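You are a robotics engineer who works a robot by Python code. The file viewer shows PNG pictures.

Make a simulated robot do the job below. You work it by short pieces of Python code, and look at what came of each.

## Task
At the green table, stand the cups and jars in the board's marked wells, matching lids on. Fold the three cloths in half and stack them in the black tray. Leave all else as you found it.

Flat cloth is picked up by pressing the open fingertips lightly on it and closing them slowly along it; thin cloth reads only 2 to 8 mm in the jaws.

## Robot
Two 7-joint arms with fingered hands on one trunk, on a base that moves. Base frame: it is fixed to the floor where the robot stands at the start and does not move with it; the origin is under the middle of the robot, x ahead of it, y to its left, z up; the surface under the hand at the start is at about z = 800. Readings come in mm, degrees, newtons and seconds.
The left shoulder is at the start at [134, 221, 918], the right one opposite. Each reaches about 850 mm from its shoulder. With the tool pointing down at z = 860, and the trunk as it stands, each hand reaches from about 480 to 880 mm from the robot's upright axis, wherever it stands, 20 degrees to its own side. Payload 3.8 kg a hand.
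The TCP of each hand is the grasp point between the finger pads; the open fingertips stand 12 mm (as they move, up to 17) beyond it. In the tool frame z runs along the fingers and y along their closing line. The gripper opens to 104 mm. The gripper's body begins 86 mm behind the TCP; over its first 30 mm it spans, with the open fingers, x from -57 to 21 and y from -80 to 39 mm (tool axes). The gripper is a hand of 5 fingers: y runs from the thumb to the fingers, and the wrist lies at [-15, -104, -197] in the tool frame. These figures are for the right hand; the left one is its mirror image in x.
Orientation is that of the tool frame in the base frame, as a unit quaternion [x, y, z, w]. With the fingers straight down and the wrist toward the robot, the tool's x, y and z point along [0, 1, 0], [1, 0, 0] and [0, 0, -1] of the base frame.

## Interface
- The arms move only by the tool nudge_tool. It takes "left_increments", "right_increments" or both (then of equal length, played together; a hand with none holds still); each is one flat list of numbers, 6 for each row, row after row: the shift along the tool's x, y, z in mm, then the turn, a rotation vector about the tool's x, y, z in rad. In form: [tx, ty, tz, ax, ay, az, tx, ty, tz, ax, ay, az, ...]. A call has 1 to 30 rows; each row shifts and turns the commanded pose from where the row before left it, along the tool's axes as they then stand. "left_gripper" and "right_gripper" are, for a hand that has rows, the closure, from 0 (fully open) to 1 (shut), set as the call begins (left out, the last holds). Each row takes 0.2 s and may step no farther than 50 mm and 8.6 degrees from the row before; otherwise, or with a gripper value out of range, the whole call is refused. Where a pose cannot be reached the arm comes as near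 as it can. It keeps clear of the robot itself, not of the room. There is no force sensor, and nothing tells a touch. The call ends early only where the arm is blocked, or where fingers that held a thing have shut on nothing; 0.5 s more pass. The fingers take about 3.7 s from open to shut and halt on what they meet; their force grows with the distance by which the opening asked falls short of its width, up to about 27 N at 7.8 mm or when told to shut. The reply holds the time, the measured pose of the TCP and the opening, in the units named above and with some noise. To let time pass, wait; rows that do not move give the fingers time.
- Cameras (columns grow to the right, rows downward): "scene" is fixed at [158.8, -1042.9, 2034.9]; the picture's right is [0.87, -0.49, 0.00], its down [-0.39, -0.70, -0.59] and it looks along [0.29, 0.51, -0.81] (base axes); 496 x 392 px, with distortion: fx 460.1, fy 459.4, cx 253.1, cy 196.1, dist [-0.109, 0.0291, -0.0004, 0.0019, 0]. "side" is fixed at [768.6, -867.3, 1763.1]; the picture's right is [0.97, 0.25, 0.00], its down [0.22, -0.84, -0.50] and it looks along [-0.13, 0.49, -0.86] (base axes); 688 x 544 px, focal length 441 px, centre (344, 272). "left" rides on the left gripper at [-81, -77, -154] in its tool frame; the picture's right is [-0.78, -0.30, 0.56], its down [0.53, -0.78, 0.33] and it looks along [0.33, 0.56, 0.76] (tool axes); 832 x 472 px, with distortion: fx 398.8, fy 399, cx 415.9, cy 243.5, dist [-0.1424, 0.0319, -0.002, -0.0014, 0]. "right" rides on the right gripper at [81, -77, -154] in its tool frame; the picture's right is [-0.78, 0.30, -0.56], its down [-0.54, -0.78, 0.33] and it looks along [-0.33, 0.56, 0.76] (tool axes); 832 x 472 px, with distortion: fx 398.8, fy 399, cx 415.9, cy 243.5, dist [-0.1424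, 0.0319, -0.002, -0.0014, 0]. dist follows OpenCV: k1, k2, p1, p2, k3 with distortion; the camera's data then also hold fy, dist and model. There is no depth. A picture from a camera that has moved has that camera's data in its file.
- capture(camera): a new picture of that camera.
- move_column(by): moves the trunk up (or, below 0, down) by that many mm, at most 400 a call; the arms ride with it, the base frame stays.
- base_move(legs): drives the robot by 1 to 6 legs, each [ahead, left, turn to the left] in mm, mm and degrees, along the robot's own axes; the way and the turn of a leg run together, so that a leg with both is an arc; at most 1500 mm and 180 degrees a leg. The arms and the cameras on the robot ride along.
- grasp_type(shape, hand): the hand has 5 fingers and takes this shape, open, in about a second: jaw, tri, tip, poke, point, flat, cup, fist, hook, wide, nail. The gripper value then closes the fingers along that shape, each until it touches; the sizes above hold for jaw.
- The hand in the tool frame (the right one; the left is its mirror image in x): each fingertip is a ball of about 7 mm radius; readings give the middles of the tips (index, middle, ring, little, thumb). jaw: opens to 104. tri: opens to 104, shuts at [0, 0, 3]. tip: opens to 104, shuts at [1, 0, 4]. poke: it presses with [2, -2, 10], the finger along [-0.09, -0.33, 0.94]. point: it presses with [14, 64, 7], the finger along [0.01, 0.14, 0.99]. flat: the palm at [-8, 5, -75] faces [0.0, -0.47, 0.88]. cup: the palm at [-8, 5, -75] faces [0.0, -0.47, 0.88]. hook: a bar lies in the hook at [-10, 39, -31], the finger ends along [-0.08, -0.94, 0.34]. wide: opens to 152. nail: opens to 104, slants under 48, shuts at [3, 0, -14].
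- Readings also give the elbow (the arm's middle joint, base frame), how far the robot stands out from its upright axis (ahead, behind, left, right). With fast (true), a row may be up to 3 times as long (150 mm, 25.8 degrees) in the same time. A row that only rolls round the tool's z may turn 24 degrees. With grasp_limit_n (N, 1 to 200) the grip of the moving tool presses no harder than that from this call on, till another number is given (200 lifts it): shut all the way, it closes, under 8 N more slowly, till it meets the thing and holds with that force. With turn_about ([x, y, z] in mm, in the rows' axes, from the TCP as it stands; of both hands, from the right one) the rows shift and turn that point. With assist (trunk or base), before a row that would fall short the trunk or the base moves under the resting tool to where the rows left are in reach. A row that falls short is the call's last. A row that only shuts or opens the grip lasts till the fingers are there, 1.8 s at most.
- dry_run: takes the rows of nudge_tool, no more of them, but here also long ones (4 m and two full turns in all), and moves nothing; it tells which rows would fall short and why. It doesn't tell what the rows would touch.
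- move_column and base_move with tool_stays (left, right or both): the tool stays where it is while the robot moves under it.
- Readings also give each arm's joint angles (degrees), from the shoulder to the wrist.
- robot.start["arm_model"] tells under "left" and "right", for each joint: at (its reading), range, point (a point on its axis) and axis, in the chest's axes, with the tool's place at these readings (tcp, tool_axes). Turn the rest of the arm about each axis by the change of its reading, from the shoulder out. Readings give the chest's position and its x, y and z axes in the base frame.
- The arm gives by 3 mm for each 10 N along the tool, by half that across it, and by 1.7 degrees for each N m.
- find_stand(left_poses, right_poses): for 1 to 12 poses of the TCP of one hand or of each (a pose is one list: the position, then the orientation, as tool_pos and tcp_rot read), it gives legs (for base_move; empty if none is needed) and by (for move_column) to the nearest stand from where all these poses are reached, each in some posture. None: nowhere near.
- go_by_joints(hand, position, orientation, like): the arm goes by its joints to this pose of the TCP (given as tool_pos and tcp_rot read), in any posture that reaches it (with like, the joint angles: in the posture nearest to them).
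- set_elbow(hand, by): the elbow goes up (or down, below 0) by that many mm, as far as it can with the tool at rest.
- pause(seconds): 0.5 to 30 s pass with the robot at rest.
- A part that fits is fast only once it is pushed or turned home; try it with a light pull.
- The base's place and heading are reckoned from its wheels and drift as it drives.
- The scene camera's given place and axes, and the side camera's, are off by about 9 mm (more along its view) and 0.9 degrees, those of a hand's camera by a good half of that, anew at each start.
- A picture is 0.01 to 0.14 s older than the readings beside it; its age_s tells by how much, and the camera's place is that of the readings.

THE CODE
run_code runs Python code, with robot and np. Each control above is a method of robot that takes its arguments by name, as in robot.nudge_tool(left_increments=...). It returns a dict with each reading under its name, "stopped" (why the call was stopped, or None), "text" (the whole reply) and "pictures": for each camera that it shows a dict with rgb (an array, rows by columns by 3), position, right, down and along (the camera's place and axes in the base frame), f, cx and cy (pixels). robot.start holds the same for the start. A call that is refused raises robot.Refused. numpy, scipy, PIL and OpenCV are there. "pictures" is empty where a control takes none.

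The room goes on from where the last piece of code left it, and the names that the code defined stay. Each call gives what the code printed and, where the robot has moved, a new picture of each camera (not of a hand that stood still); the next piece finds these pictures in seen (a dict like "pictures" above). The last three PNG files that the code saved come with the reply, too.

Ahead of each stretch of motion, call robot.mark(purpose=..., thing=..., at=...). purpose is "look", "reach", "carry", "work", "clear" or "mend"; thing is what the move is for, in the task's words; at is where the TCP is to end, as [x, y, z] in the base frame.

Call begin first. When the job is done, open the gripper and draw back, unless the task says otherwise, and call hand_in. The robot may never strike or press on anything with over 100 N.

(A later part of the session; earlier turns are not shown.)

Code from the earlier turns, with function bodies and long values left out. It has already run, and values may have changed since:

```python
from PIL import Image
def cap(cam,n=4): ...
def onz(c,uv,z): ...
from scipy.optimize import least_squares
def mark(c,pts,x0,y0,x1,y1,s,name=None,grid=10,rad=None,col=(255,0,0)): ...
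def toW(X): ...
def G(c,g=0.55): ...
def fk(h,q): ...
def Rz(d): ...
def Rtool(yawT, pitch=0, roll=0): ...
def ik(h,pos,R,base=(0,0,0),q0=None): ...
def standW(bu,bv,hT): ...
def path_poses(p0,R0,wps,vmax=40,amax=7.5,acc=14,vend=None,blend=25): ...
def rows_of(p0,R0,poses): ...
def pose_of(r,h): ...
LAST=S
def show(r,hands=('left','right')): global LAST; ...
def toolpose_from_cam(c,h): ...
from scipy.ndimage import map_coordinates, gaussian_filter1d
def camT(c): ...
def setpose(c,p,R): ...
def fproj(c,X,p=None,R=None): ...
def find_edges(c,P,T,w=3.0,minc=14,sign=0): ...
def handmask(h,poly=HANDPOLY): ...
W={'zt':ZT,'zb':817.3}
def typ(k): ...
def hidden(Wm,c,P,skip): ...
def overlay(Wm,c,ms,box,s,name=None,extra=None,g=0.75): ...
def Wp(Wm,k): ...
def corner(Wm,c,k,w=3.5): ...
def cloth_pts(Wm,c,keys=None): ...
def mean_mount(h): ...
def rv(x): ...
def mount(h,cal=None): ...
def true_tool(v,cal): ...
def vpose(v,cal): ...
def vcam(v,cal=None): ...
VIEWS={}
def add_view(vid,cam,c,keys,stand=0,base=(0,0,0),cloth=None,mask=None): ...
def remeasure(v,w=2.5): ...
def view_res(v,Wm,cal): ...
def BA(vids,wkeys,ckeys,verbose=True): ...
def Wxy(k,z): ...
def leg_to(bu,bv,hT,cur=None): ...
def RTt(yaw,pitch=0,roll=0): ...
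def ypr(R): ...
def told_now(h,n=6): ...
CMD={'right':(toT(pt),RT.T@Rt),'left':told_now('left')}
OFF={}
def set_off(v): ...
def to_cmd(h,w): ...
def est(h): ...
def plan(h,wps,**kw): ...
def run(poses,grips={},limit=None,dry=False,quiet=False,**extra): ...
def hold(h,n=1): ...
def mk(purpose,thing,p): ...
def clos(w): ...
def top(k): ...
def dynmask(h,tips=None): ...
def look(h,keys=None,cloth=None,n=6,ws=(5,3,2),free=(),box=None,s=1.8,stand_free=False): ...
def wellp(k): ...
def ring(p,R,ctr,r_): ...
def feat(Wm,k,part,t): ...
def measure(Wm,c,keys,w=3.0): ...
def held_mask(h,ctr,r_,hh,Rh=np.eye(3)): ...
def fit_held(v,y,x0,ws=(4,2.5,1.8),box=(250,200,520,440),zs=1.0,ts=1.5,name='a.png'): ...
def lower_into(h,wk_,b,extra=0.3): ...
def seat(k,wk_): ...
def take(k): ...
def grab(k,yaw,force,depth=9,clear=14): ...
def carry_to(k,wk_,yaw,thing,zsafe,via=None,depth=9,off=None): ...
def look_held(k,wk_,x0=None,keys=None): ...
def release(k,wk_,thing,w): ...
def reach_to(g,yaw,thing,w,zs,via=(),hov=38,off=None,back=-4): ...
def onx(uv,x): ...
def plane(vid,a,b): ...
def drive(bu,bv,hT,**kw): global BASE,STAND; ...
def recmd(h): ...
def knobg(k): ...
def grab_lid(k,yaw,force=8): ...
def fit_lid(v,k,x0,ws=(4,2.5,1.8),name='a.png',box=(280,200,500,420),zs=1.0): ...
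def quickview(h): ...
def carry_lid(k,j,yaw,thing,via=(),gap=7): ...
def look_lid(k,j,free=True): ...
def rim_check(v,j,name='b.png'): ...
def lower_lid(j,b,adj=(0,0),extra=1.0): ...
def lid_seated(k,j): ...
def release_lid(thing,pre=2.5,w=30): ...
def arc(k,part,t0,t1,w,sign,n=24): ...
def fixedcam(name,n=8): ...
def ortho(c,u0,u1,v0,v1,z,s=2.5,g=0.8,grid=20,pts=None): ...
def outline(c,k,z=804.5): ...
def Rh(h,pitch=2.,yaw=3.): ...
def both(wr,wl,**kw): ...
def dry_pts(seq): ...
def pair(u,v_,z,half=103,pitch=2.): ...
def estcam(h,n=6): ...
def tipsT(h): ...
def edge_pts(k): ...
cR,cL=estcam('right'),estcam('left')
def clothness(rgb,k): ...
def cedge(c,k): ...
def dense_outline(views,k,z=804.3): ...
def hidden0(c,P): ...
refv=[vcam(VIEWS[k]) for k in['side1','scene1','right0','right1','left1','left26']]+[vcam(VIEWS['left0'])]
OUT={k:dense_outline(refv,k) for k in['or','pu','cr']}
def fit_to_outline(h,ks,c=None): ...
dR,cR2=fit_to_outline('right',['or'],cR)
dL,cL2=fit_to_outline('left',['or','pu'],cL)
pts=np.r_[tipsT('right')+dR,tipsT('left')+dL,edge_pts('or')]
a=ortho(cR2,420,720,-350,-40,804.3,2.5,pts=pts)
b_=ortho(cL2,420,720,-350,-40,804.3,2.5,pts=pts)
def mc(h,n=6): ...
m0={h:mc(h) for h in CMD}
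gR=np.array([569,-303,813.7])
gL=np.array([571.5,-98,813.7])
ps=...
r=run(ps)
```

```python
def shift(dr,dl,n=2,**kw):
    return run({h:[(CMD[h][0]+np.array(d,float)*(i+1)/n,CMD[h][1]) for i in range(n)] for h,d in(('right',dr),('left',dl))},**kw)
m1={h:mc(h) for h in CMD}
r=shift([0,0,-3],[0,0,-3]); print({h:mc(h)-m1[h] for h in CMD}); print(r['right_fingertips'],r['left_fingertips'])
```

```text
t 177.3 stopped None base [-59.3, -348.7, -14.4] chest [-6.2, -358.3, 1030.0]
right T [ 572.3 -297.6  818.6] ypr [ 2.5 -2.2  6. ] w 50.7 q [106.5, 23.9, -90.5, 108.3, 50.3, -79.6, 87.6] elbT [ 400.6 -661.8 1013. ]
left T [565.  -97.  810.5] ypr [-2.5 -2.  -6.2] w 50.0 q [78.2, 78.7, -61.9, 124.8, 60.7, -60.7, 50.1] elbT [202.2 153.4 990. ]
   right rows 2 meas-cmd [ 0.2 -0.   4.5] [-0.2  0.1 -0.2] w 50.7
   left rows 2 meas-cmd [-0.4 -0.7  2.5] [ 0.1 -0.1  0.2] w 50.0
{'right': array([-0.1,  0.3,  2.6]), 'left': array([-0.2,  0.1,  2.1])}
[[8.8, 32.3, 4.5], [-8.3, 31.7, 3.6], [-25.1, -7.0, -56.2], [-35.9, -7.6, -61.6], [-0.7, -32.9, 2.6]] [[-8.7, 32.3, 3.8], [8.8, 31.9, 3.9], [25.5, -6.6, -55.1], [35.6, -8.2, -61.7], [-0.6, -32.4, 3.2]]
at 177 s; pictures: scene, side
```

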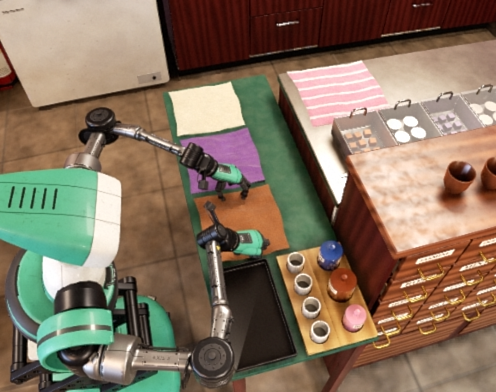

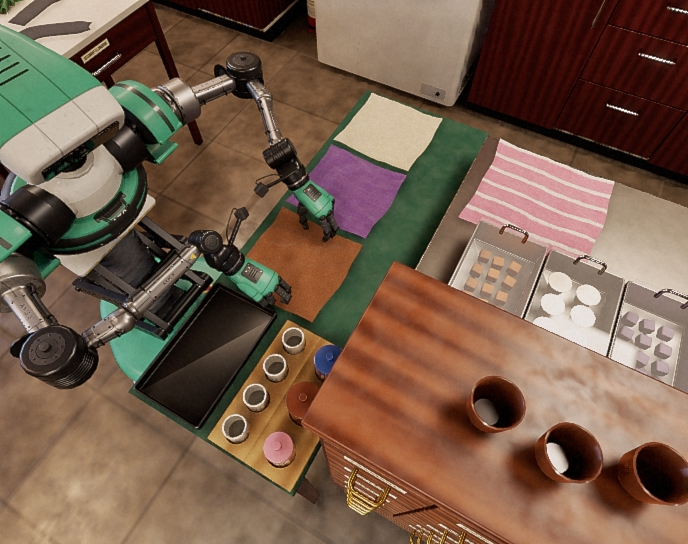

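```python
robot.mark(purpose='work',thing='orange cloth',at=[round(float(x),1) for x in toW([569,-303,960])])
ps={h:[(CMD[h][0]+[0,0,dz],CMD[h][1])]*10 for h,dz in(('right',1.2),('left',0.3))}
r=run(ps,grips={'right':1.0,'left':1.0},limit=20); print(r['right_fingertips'],r['left_fingertips'])
a=mark(G(cap('right',4),0.7),None,200,130,540,472,2.2); b_=mark(G(cap('left',4),0.7),None,290,130,630,472,2.2); Image.fromarray(np.hstack([b_,a])).save('a.png')
```

```text
clock: 180.6
left_tool_pos: [522.2, -235.1, 810.9]
left_tcp_rot: [0.803, 0.593, -0.033, 0.046]
left_width: 0.0
left_shape: tri
left_fingertips: [[-9.0, 1.3, 3.9], [9.4, 0.4, 3.8], [25.5, -6.6, -55.1], [35.6, -8.2, -61.7], [0.4, -8.8, 4.2]]
left_joint angles: [78.2, 78.9, -61.9, 125.0, 60.7, -60.7, 50.2]
left_elbow: [234.1, 98.9, 989.9]
right_tool_pos: [479.5, -431.4, 818.6]
right_tcp_rot: [0.776, 0.629, 0.053, -0.016]
right_width: 2.8
right_shape: tri
right_fingertips: [[9.2, 2.2, 4.0], [-9.3, 8.9, 1.3], [-25.8, -5.7, -64.7], [-36.7, -6.7, -70.4], [-1.2, -6.4, 1.4]]
right_joint angles: [106.5, 23.9, -90.5, 108.5, 50.0, -79.8, 87.8]
right_elbow: [222.1, -741.0, 1013.0]
left joints allow a turn about the tool's z of: [200.0, -130.0]
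right joints allow a turn about the tool's z of: [120.0, -210.0]
trunk travel left (down, up): [-114.0, 343.0]
robot x, y, heading: [-59.3, -348.7, -14.4]
stands out: [590.0, 370.0, 570.0, 370.0]
chest position: [-6.1, -358.2, 1030.0]
chest axes: [[0.9228, -0.2406, -0.3008], [0.2522, 0.9677, 0.0], [0.2911, -0.0759, 0.9537]]
stopped in row 10 (left hand): the held thing left the tool; the commanded pose is now the measured one
t 180.6 stopped stopped in row 10 (left hand): the held thing left the tool; the commanded pose is now the measured one base [-59.3, -348.7, -14.4] chest [-6.1, -358.2, 1030.0]
right T [ 572.2 -297.6  818.6] ypr [ 2.4 -2.4  5.9] w 2.8 q [106.5, 23.9, -90.5, 108.5, 50.0, -79.8, 87.8] elbT [ 400.6 -661.8 1013. ]
left T [564.4 -96.9 810.9] ypr [-2.5 -2.  -6.2] w 0.0 q [78.2, 78.9, -61.9, 125.0, 60.7, -60.7, 50.2] elbT [201.9 154.4 989.9]
   right rows 10 meas-cmd [ 0.1 -0.1  3.3] [-0.3 -0.1 -0.3] w 2.8
   left rows 10 meas-cmd [-1.  -0.5  2.6] [ 0.1 -0.1  0.2] w 0.0
[[9.2, 2.2, 4.0], [-9.3, 8.9, 1.3], [-25.8, -5.7, -64.7], [-36.7, -6.7, -70.4], [-1.2, -6.4, 1.4]] [[-9.0, 1.3, 3.9], [9.4, 0.4, 3.8], [25.5, -6.6, -55.1], [35.6, -8.2, -61.7], [0.4, -8.8, 4.2]]
at 181 s; pictures: scene, right, left, side, a.png
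```

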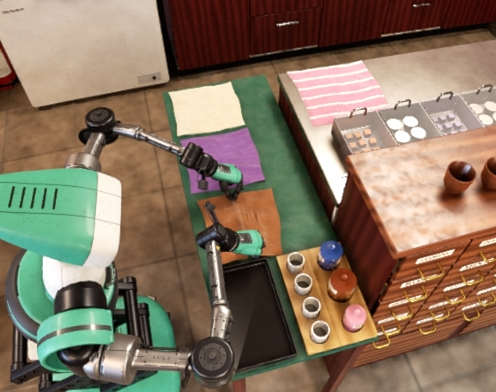

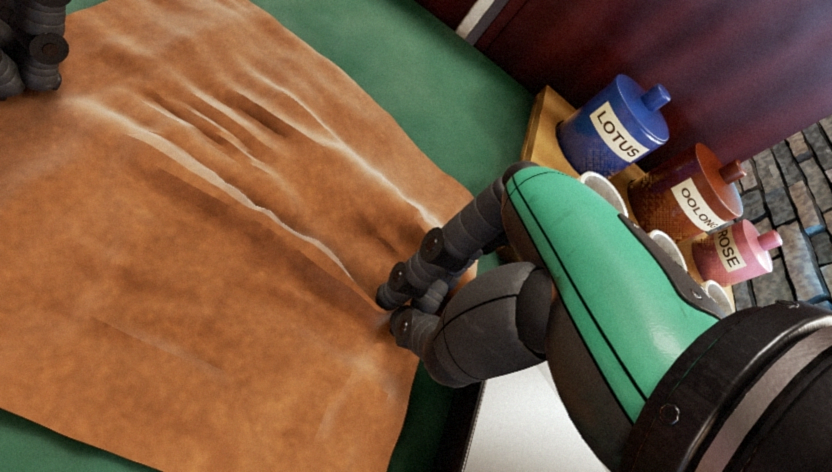

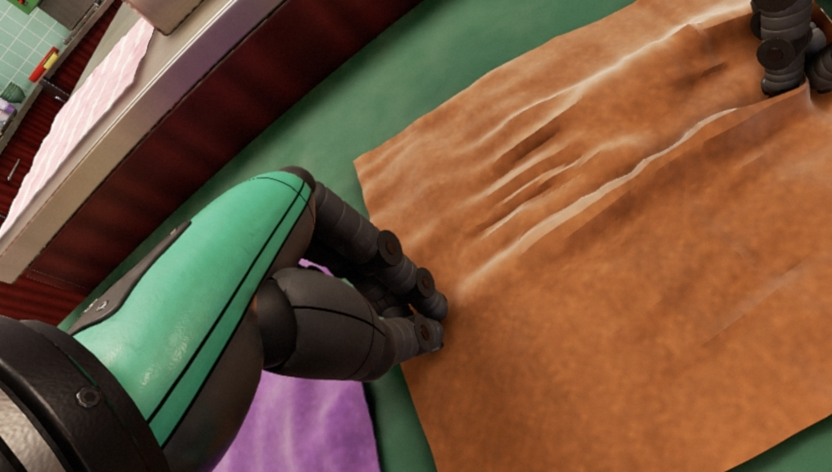

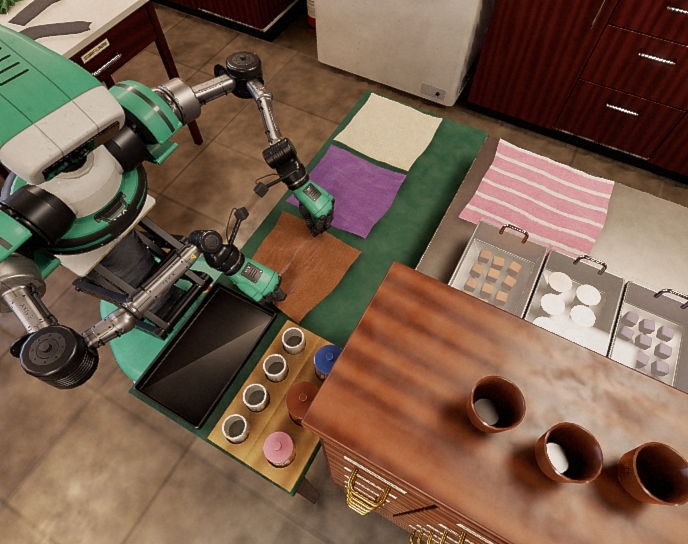

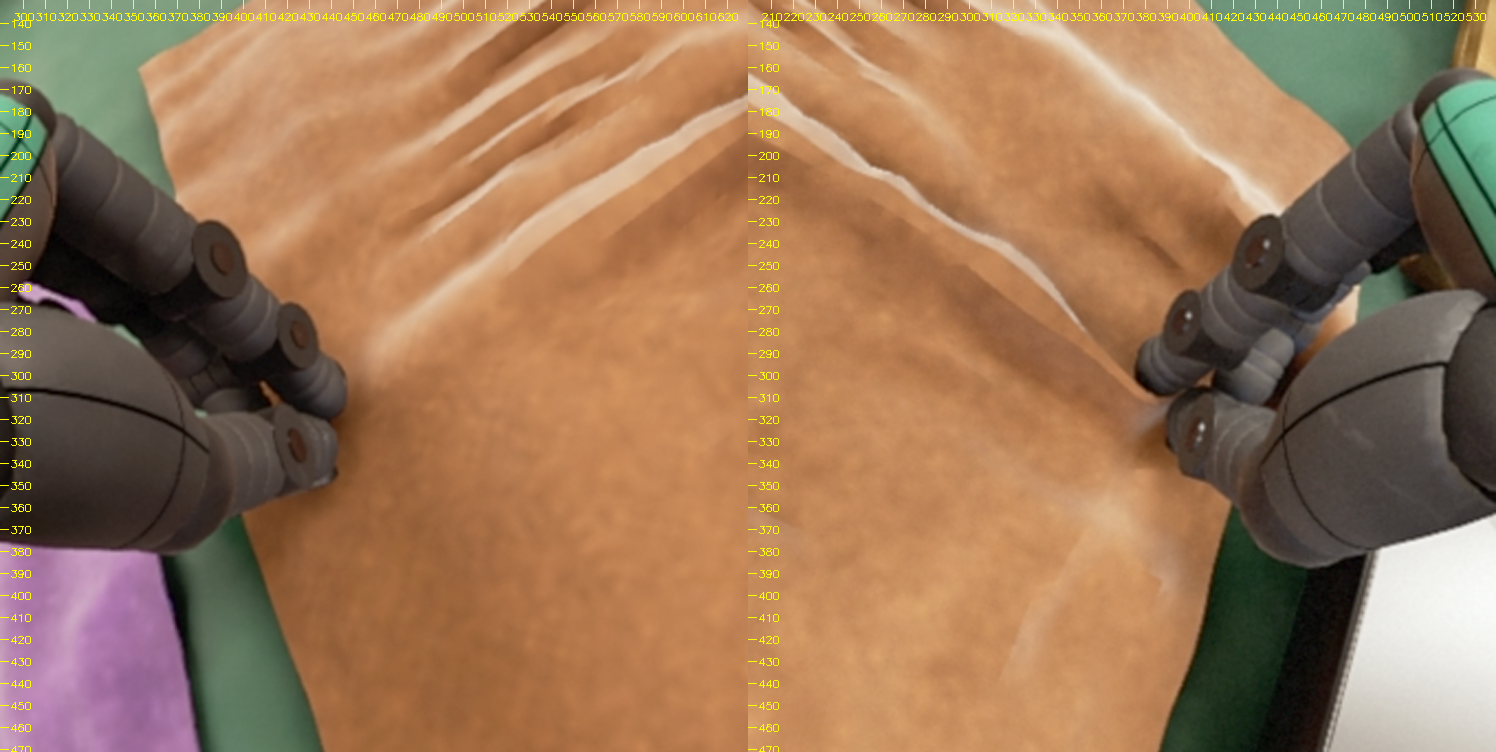

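```python
def sync(h,dz=0.0):
    """after a stop the commanded pose is the measured one"""
    p,R=told_now(h,8); CMD[h]=(p-[0,0,dz],R)
CMD_old=dict(CMD)
OFF['right']=(OFF['right'][0]-m0['right'],OFF['right'][1]); OFF['left']=(OFF['left'][0]-m0['left'],OFF['left'][1])   # now true minus told
print({h:told_now(h,6)[0] for h in CMD})
sync('right'); sync('left')
cR,cL=estcam('right'),estcam('left'); cs=fixedcam('side'); cn=fixedcam('scene')
pts=np.r_[tipsT('right'),tipsT('left'),edge_pts('or')[::2]]
ims=[ortho(c,420,720,-350,-40,804.3,2.4,pts=pts) for c in(cL,cR,cs,cn)]
Image.fromarray(np.vstack([np.hstack(ims[:2]),np.hstack(ims[2:])])).save('a.png')
a=mark(G(cR,0.6),None,320,220,500,400,4.5); b_=mark(G(cL,0.6),None,660,0,832,172,4.5*180/172); Image.fromarray(np.hstack([a[:800],b_[:800]])).save('b.png')
a=mark(G(cL,0.6),None,330,220,510,400,4.5); b_=mark(G(cR,0.6),None,0,0,172,172,4.5*180/172); Image.fromarray(np.hstack([a[:800],b_[:800]])).save('c.png')
```

```text
{'right': array([ 571.6, -298.4,  818. ]), 'left': array([564.9, -97.4, 811.5])}
at 181 s; pictures: a.png, b.png, c.png
```

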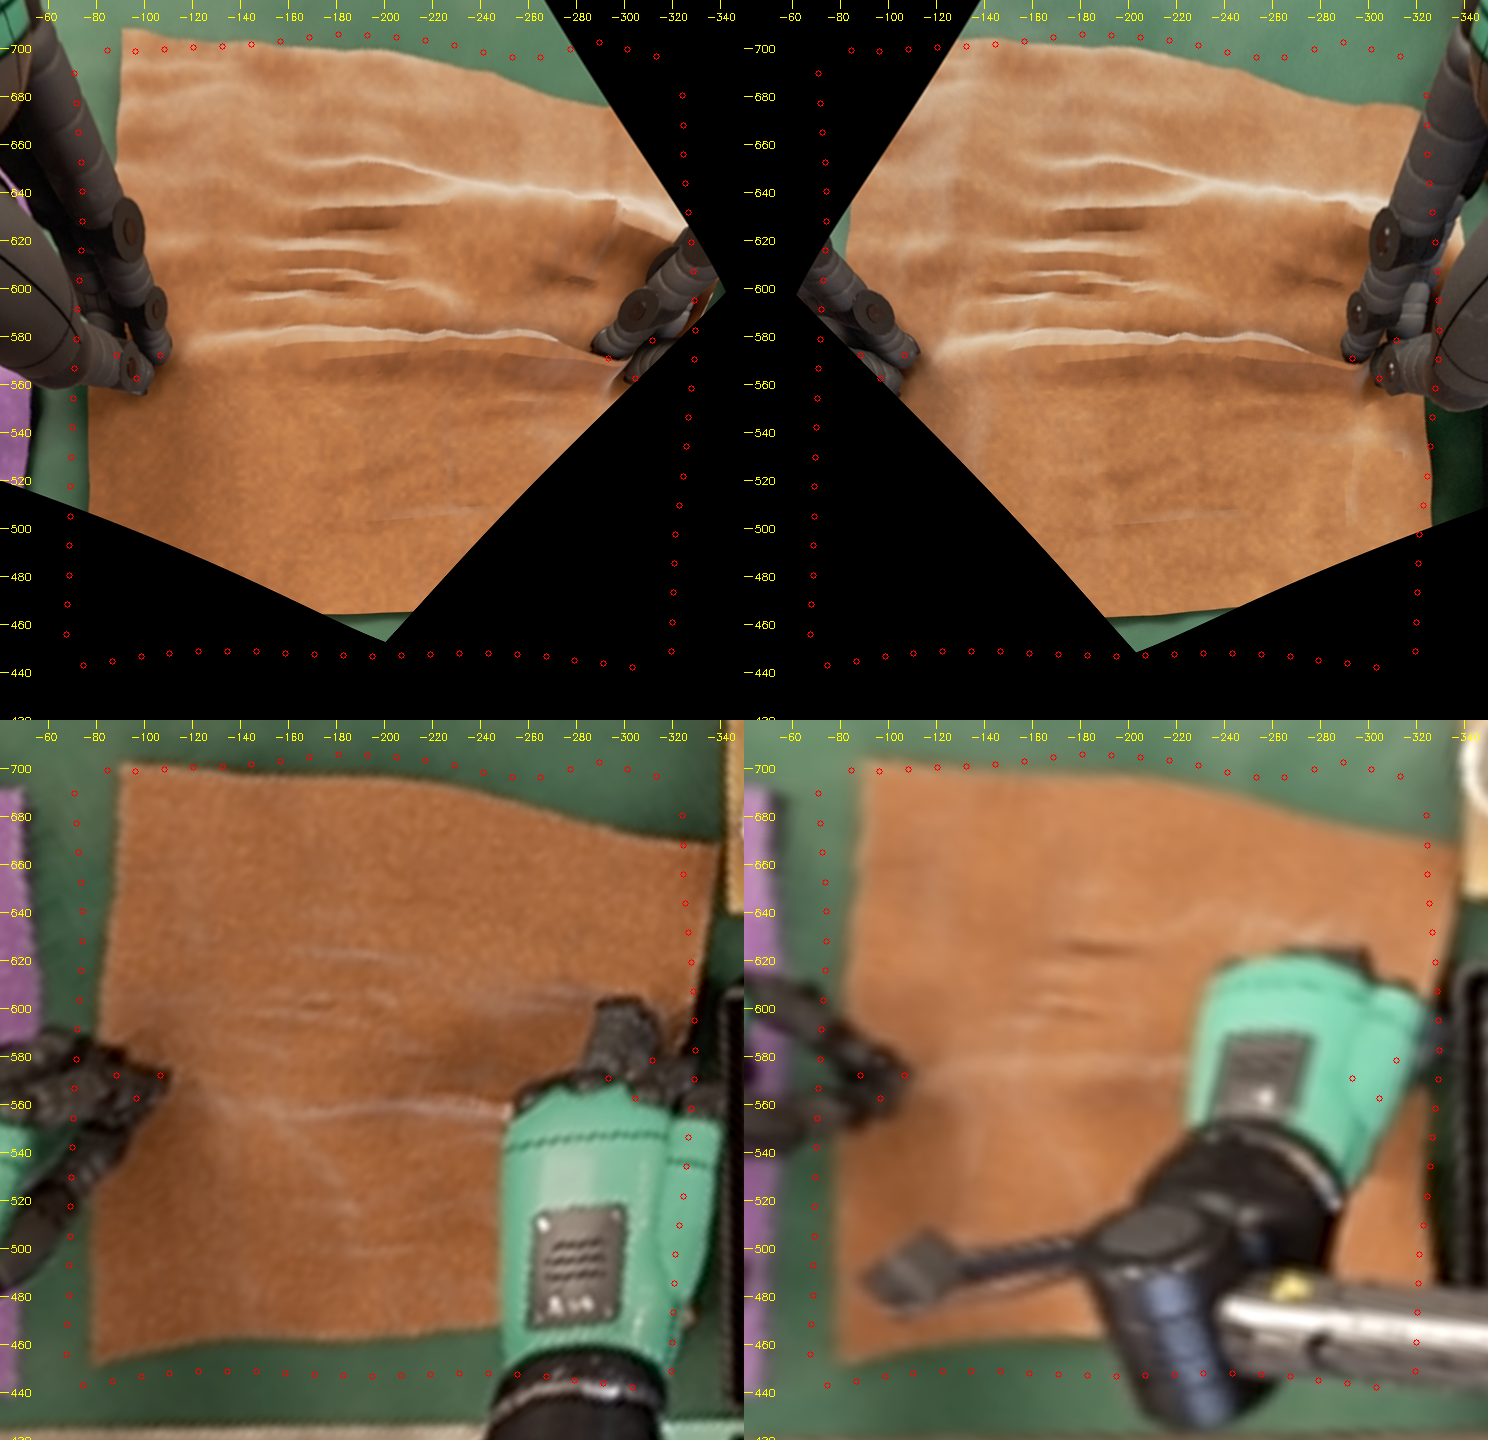

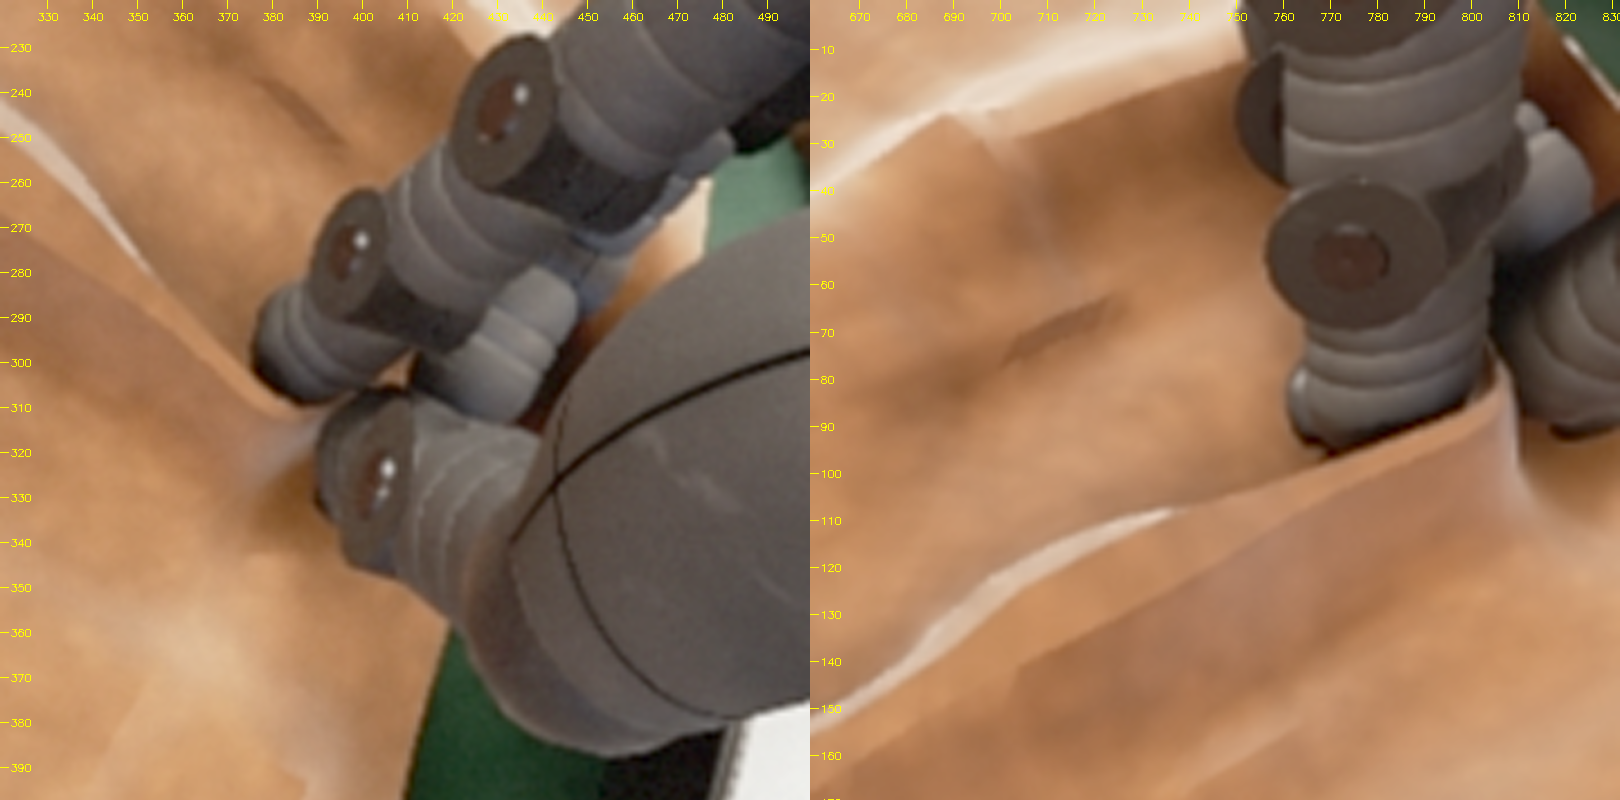

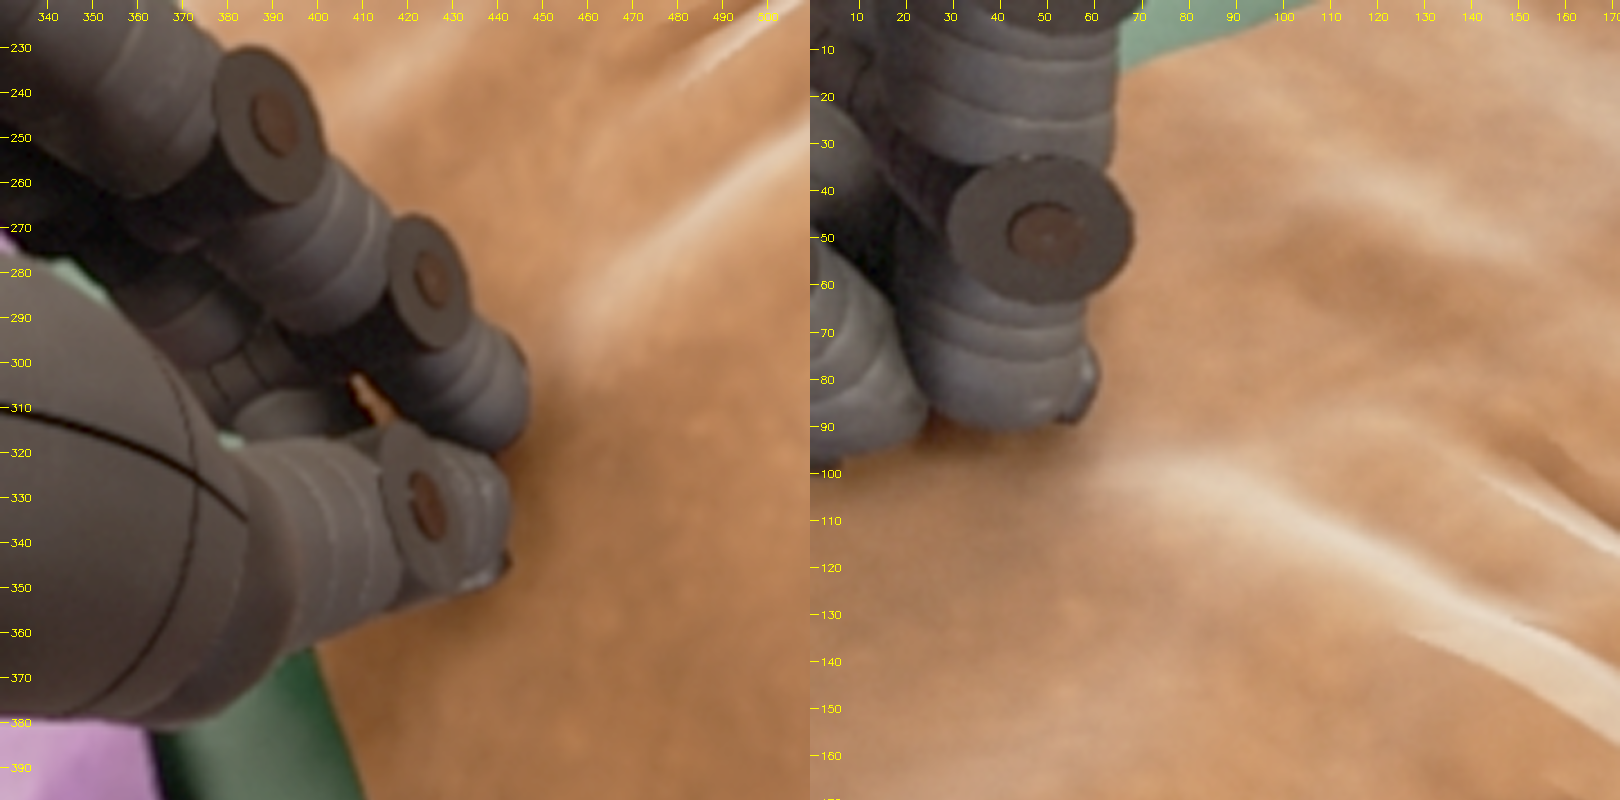

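```python
mk('mend','orange cloth',[579,-104,812])
p,R=est('left'); print(p,est('right')[0]); Rl=RTt(-2,0.3,-5); zc=p[2]
gL=np.array([579,-104,zc])
pl=plan('left',[(p+[1,0,9],R,3),(gL+[0,0,9],Rl,3)],vmax=6,acc=4,vend=3); pl=pl+[pl[-1]]*(12-len(pl))
r=run({'left':pl},grips={'left':clos(70)},limit=200); print(r['left_fingertips']); m0['left']=mc('left')
r=run({'left':plan('left',[(gL+[0,0,-2.8],Rl)],vmax=5,acc=3,vend=1.5)}); print(mc('left')-m0['left'],r['left_fingertips'],tipsT('left'))
```

```text
[571.  -97.3 813.4] [ 568.8 -303.3  814. ]
t 183.1 stopped None base [-59.3, -348.7, -14.4] chest [-5.7, -358.2, 1029.9]
left T [ 573.3 -103.9  818.8] ypr [-1.7 -0.5 -5.2] w 71.0 q [80.0, 74.7, -61.2, 122.8, 60.9, -66.1, 50.4] elbT [220.3 146.8 984. ]
   left rows 12 meas-cmd [ 0.3  0.2 -1.7] [-0.  -0.3  0. ] w 71.0
[[-8.7, 41.6, 4.6], [8.7, 42.5, 4.0], [25.1, -7.2, -55.8], [37.2, -8.8, -62.1], [0.6, -42.9, 2.7]]
t 184.1 stopped None base [-59.2, -348.7, -14.4] chest [-6.1, -358.2, 1030.0]
left T [ 573.5 -103.7  809.5] ypr [-1.7 -0.7 -5.1] w 71.0 q [78.9, 74.7, -61.7, 122.7, 59.6, -64.8, 50.8] elbT [220.  147.8 982. ]
   left rows 4 meas-cmd [0.6 0.4 0.8] [ 0.1 -0.5  0. ] w 71.0
[0.3 0.1 2.8] [[-8.7, 41.6, 4.6], [8.7, 42.5, 4.0], [25.1, -7.2, -55.8], [37.2, -8.8, -62.1], [0.6, -42.9, 2.7]] [[ 620.3 -114.5  807. ]
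 [ 621.8  -97.2  806.1]
 [ 536.2 -102.1  807.7]]
at 184 s; pictures: scene, left, side
```

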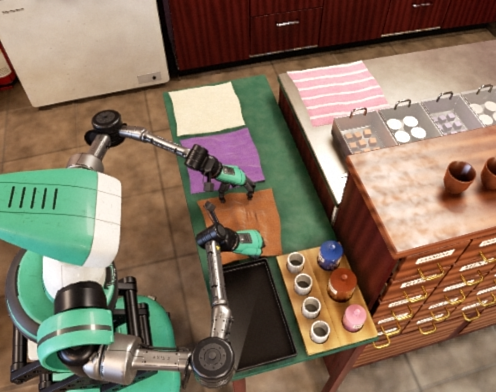

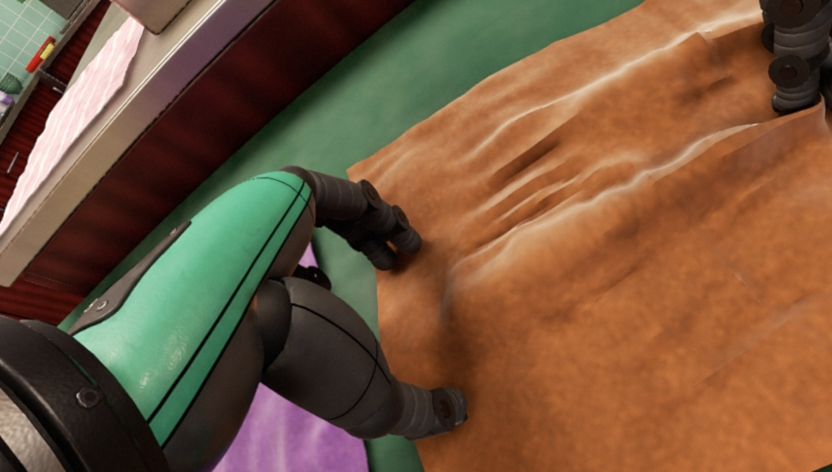

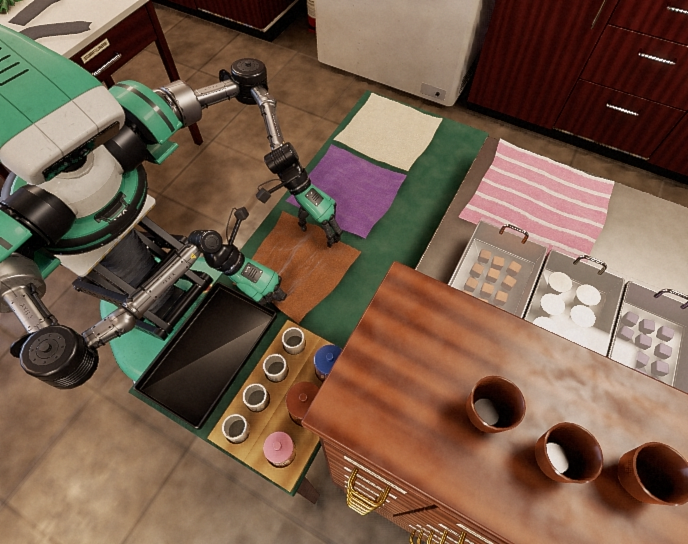

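```python
import inspect
print(est('left'),est('right'))
print(mc('left'),mc('right'))
c=cap('left',3); s=cap('side',3)
from PIL import Image
Image.fromarray(c['rgb']).save('l.png')
Image.fromarray(s['rgb']).save('s.png')
```

```text
(array([ 579. , -104. ,  810.6]), array([[ 0. ,  1. ,  0. ],
       [ 1. , -0. , -0.1],
       [-0.1,  0. , -1. ]])) (array([ 568.8, -303.3,  814. ]), array([[-0.1,  1. ,  0. ],
       [ 1. ,  0. ,  0.1],
       [ 0.1,  0. , -1. ]]))
[ 1.2 -0.2  1.4] [-0.1 -0.2  0.1]
at 184 s; pictures: l.png, s.png
```

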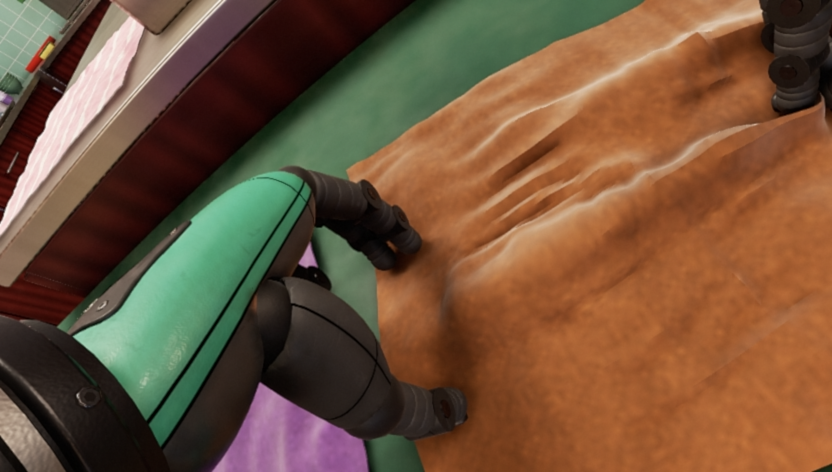

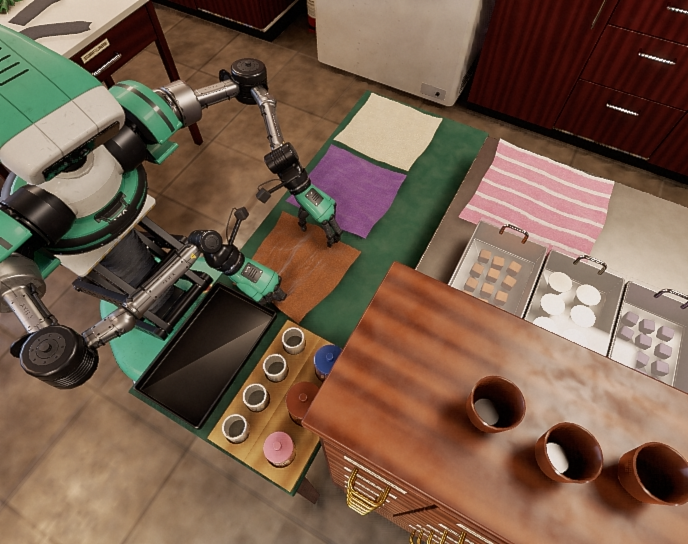

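```python
np.set_printoptions(precision=1,suppress=True,linewidth=200)
for h in('left','right'):
    print(h,LAST[h+'_width'],np.array(LAST[h+'_fingertips']))
    print(tipsT(h)); print(CMD[h][0],told_now(h,10)[0])
print(LAST['text'])
```

```text
left 71.0 [[ -8.7  41.6   4.6]
 [  8.7  42.5   4. ]
 [ 25.1  -7.2 -55.8]
 [ 37.2  -8.8 -62.1]
 [  0.6 -42.9   2.7]]
[[ 620.3 -114.5  807. ]
 [ 621.8  -97.2  806.1]
 [ 536.2 -102.1  807.7]]
[ 573.  -104.1  808.7] [ 574.2 -104.3  810.1]
right 2.4 [[  9.2   2.2   4. ]
 [ -9.3   8.9   1.3]
 [-24.7  -4.4 -65.8]
 [-37.   -6.4 -71.1]
 [ -1.2  -6.4   1.4]]
[[ 570.6 -293.7  811. ]
 [ 578.2 -312.   812.1]
 [ 562.5 -304.7  812.3]]
[ 571.6 -298.4  818. ] [ 571.5 -298.5  818.1]
clock: 184.1
left_tool_pos: [529.3, -244.0, 809.5]
left_tcp_rot: [0.799, 0.6, -0.032, 0.032]
left_width: 71.0
left_shape: tri
left_fingertips: [[-8.7, 41.6, 4.6], [8.7, 42.5, 4.0], [25.1, -7.2, -55.8], [37.2, -8.8, -62.1], [0.6, -42.9, 2.7]]
left_joint angles: [78.9, 74.7, -61.7, 122.7, 59.6, -64.8, 50.8]
left_elbow: [250.0, 88.0, 982.0]
right_tool_pos: [479.4, -431.5, 818.7]
right_tcp_rot: [0.775, 0.629, 0.053, -0.016]
right_width: 2.4
right_shape: tri
right_fingertips: [[9.2, 2.2, 4.0], [-9.3, 8.9, 1.3], [-24.7, -4.4, -65.8], [-37.0, -6.4, -71.1], [-1.2, -6.4, 1.4]]
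right_joint angles: [106.5, 23.9, -90.5, 108.5, 50.0, -79.8, 87.7]
right_elbow: [222.1, -741.0, 1013.0]
left joints allow a turn about the tool's z of: [200.0, -130.0]
trunk travel left (down, up): [-114.0, 343.0]
robot x, y, heading: [-59.2, -348.7, -14.4]
stands out: [620.0, 370.0, 570.0, 370.0]
chest position: [-6.1, -358.2, 1030.0]
chest axes: [[0.9229, -0.2406, -0.3007], [0.2523, 0.9677, 0.0001], [0.291, -0.0759, 0.9537]]
at 184 s; pictures: none, as the robot has not moved
```

```python
r=run({'left':hold('left',6)},grips={'left':clos(32)},limit=20)
print(np.array(LAST['left_fingertips'])[[0,1,4]]); print(tipsT('left')); print(mc('left',10))
c=cap('left',3); Image.fromarray(c['rgb']).save('l.png')
```

```text
t 186.7 stopped None base [-59.2, -348.7, -14.4] chest [-5.9, -358.3, 1030.0]
left T [ 573.9 -103.2  809.3] ypr [-1.7 -0.8 -5.2] w 9.1 q [78.8, 74.8, -61.7, 122.7, 59.5, -64.7, 50.9] elbT [218.9 147.5 982. ]
   left rows 6 meas-cmd [0.9 0.9 0.6] [ 0.  -0.6  0. ] w 9.1
[[ -8.    4.4   3.4]
 [  8.7   7.4   3. ]
 [ -1.  -15.    2.1]]
[[ 583.1 -112.4  808. ]
 [ 586.7  -95.9  806.9]
 [ 564.  -104.7  808.5]]
[1.6 0.4 1.3]
at 187 s; pictures: scene, left, side, l.png
```

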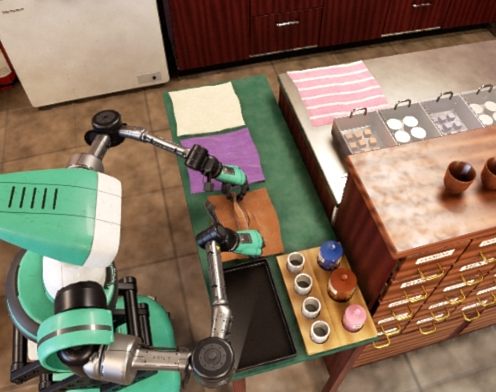

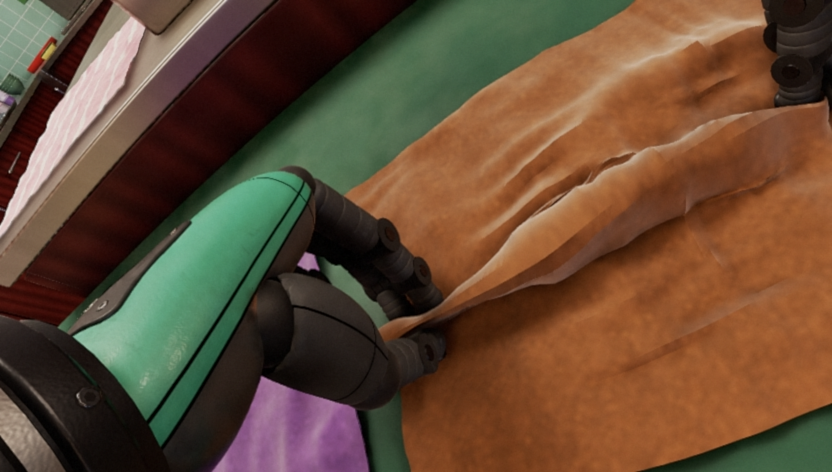

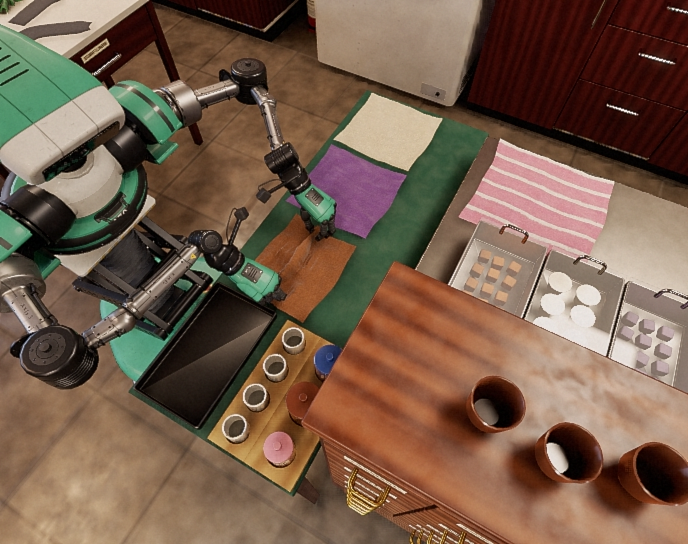

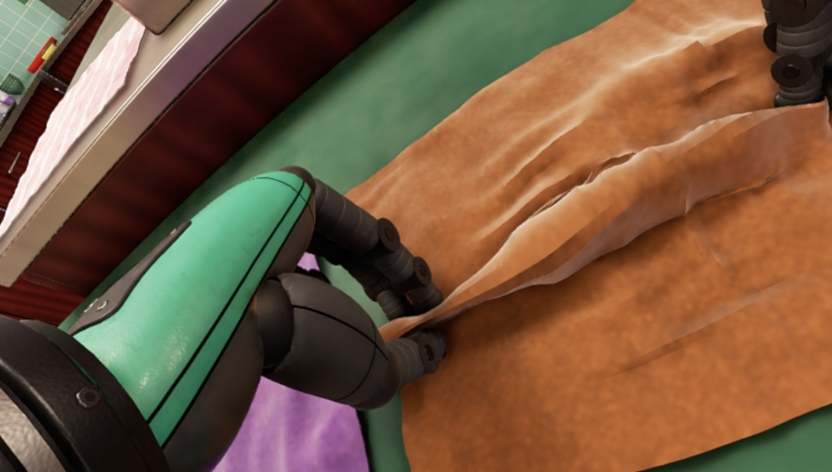

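```python
r=run({'left':hold('left',2)},grips={'left':1.0},limit=20)
print(np.array(LAST['left_fingertips'])[[0,1,4]]); print(tipsT('left')); print(mc('left',10))
c=cap('left',3); Image.fromarray(c['rgb']).save('l.png')
c=cap('right',3); Image.fromarray(c['rgb']).save('r.png')
```

```text
t 187.8 stopped None base [-59.3, -348.6, -14.4] chest [-5.9, -358.0, 1030.0]
left T [ 573.5 -103.   808.7] ypr [-1.5 -0.7 -5.1] w 0.0 q [78.8, 74.8, -61.7, 122.7, 59.5, -64.7, 50.9] elbT [218.9 147.5 982. ]
   left rows 2 meas-cmd [ 0.5  1.1 -0. ] [ 0.1 -0.5  0.2] w 0.0
[[-9.  -0.5  3.4]
 [ 7.4  2.8  3.1]
 [-1.4 -9.7  1. ]]
[[ 578.2 -113.2  808. ]
 [ 582.1  -97.   806.9]
 [ 569.3 -105.1  809.7]]
[ 1.  -0.2  1. ]
at 188 s; pictures: scene, left, side, l.png, r.png
```

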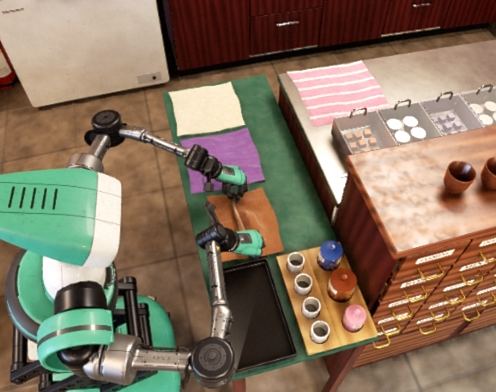

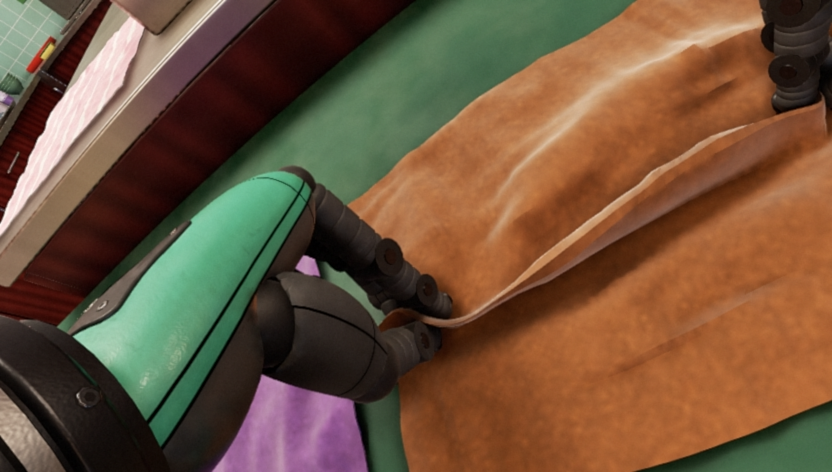

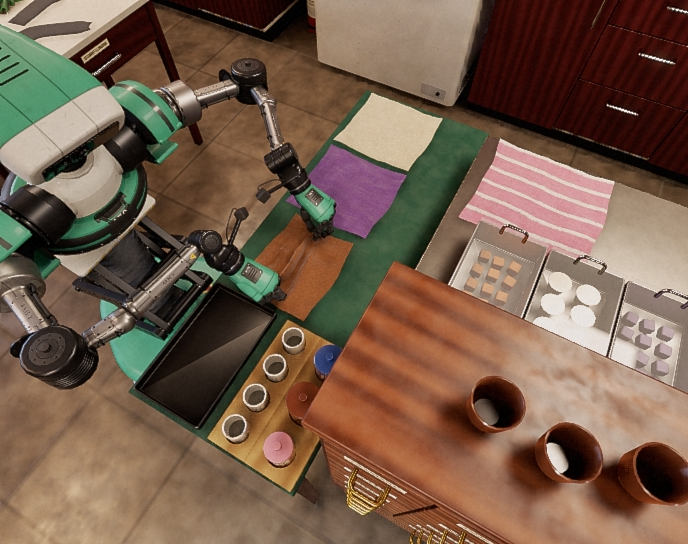

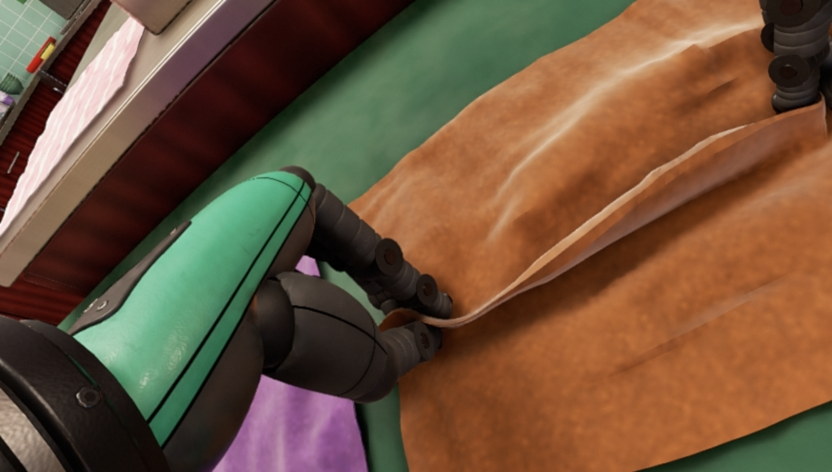

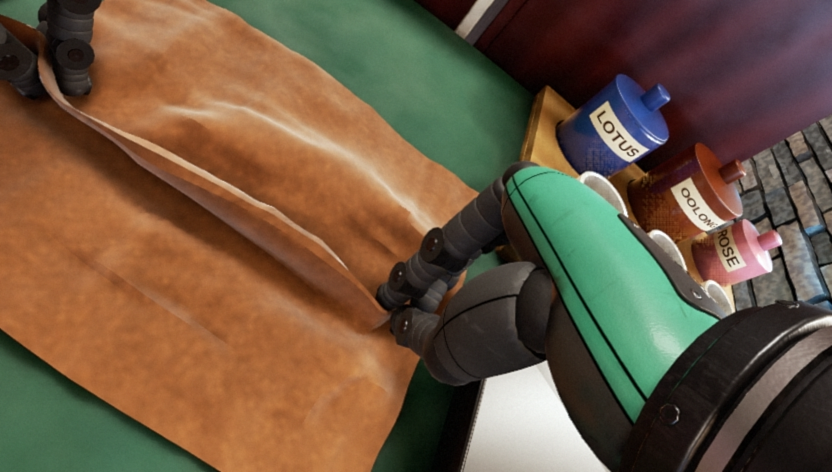

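```python
P=pair(565,-204,955,half=101)
mk('work','orange cloth: lift by its middle line so it folds in half',P['right'][0])
er,el=est('right'),est('left')
ps=both([(er[0]+[0,0,30],er[1],15),P['right']],[(el[0]+[0,0,33],el[1],15),P['left']],vmax=110)
r=run(ps)
c=cap('left',3); Image.fromarray(c['rgb']).save('l.png')
c=cap('right',3); Image.fromarray(c['rgb']).save('r.png')
```

```text
t 190.8 stopped None base [-59.3, -348.7, -14.4] chest [-5.9, -358.4, 1030.9]
right T [ 568.6 -300.1  958.6] ypr [ 2.5 -2.2  6. ] w 2.3 q [117.4, 22.4, -78.6, 104.4, 65.1, -89.6, 79.5] elbT [ 396.4 -654.6 1073. ]
left T [ 558.3 -102.5  951. ] ypr [-2.5 -1.8 -5.9] w 0.0 q [91.6, 72.9, -50.1, 121.6, 75.6, -81.9, 45.3] elbT [ 232.2  144.6 1007.9]
   right rows 7 meas-cmd [ 0.8 -0.  -0.4] [-0.2  0.1 -0.2] w 2.3
   left rows 7 meas-cmd [-0.6  0.6 -2.1] [0.4 0.1 0.2] w 0.0
at 191 s; pictures: scene, right, left, side, l.png, r.png
```

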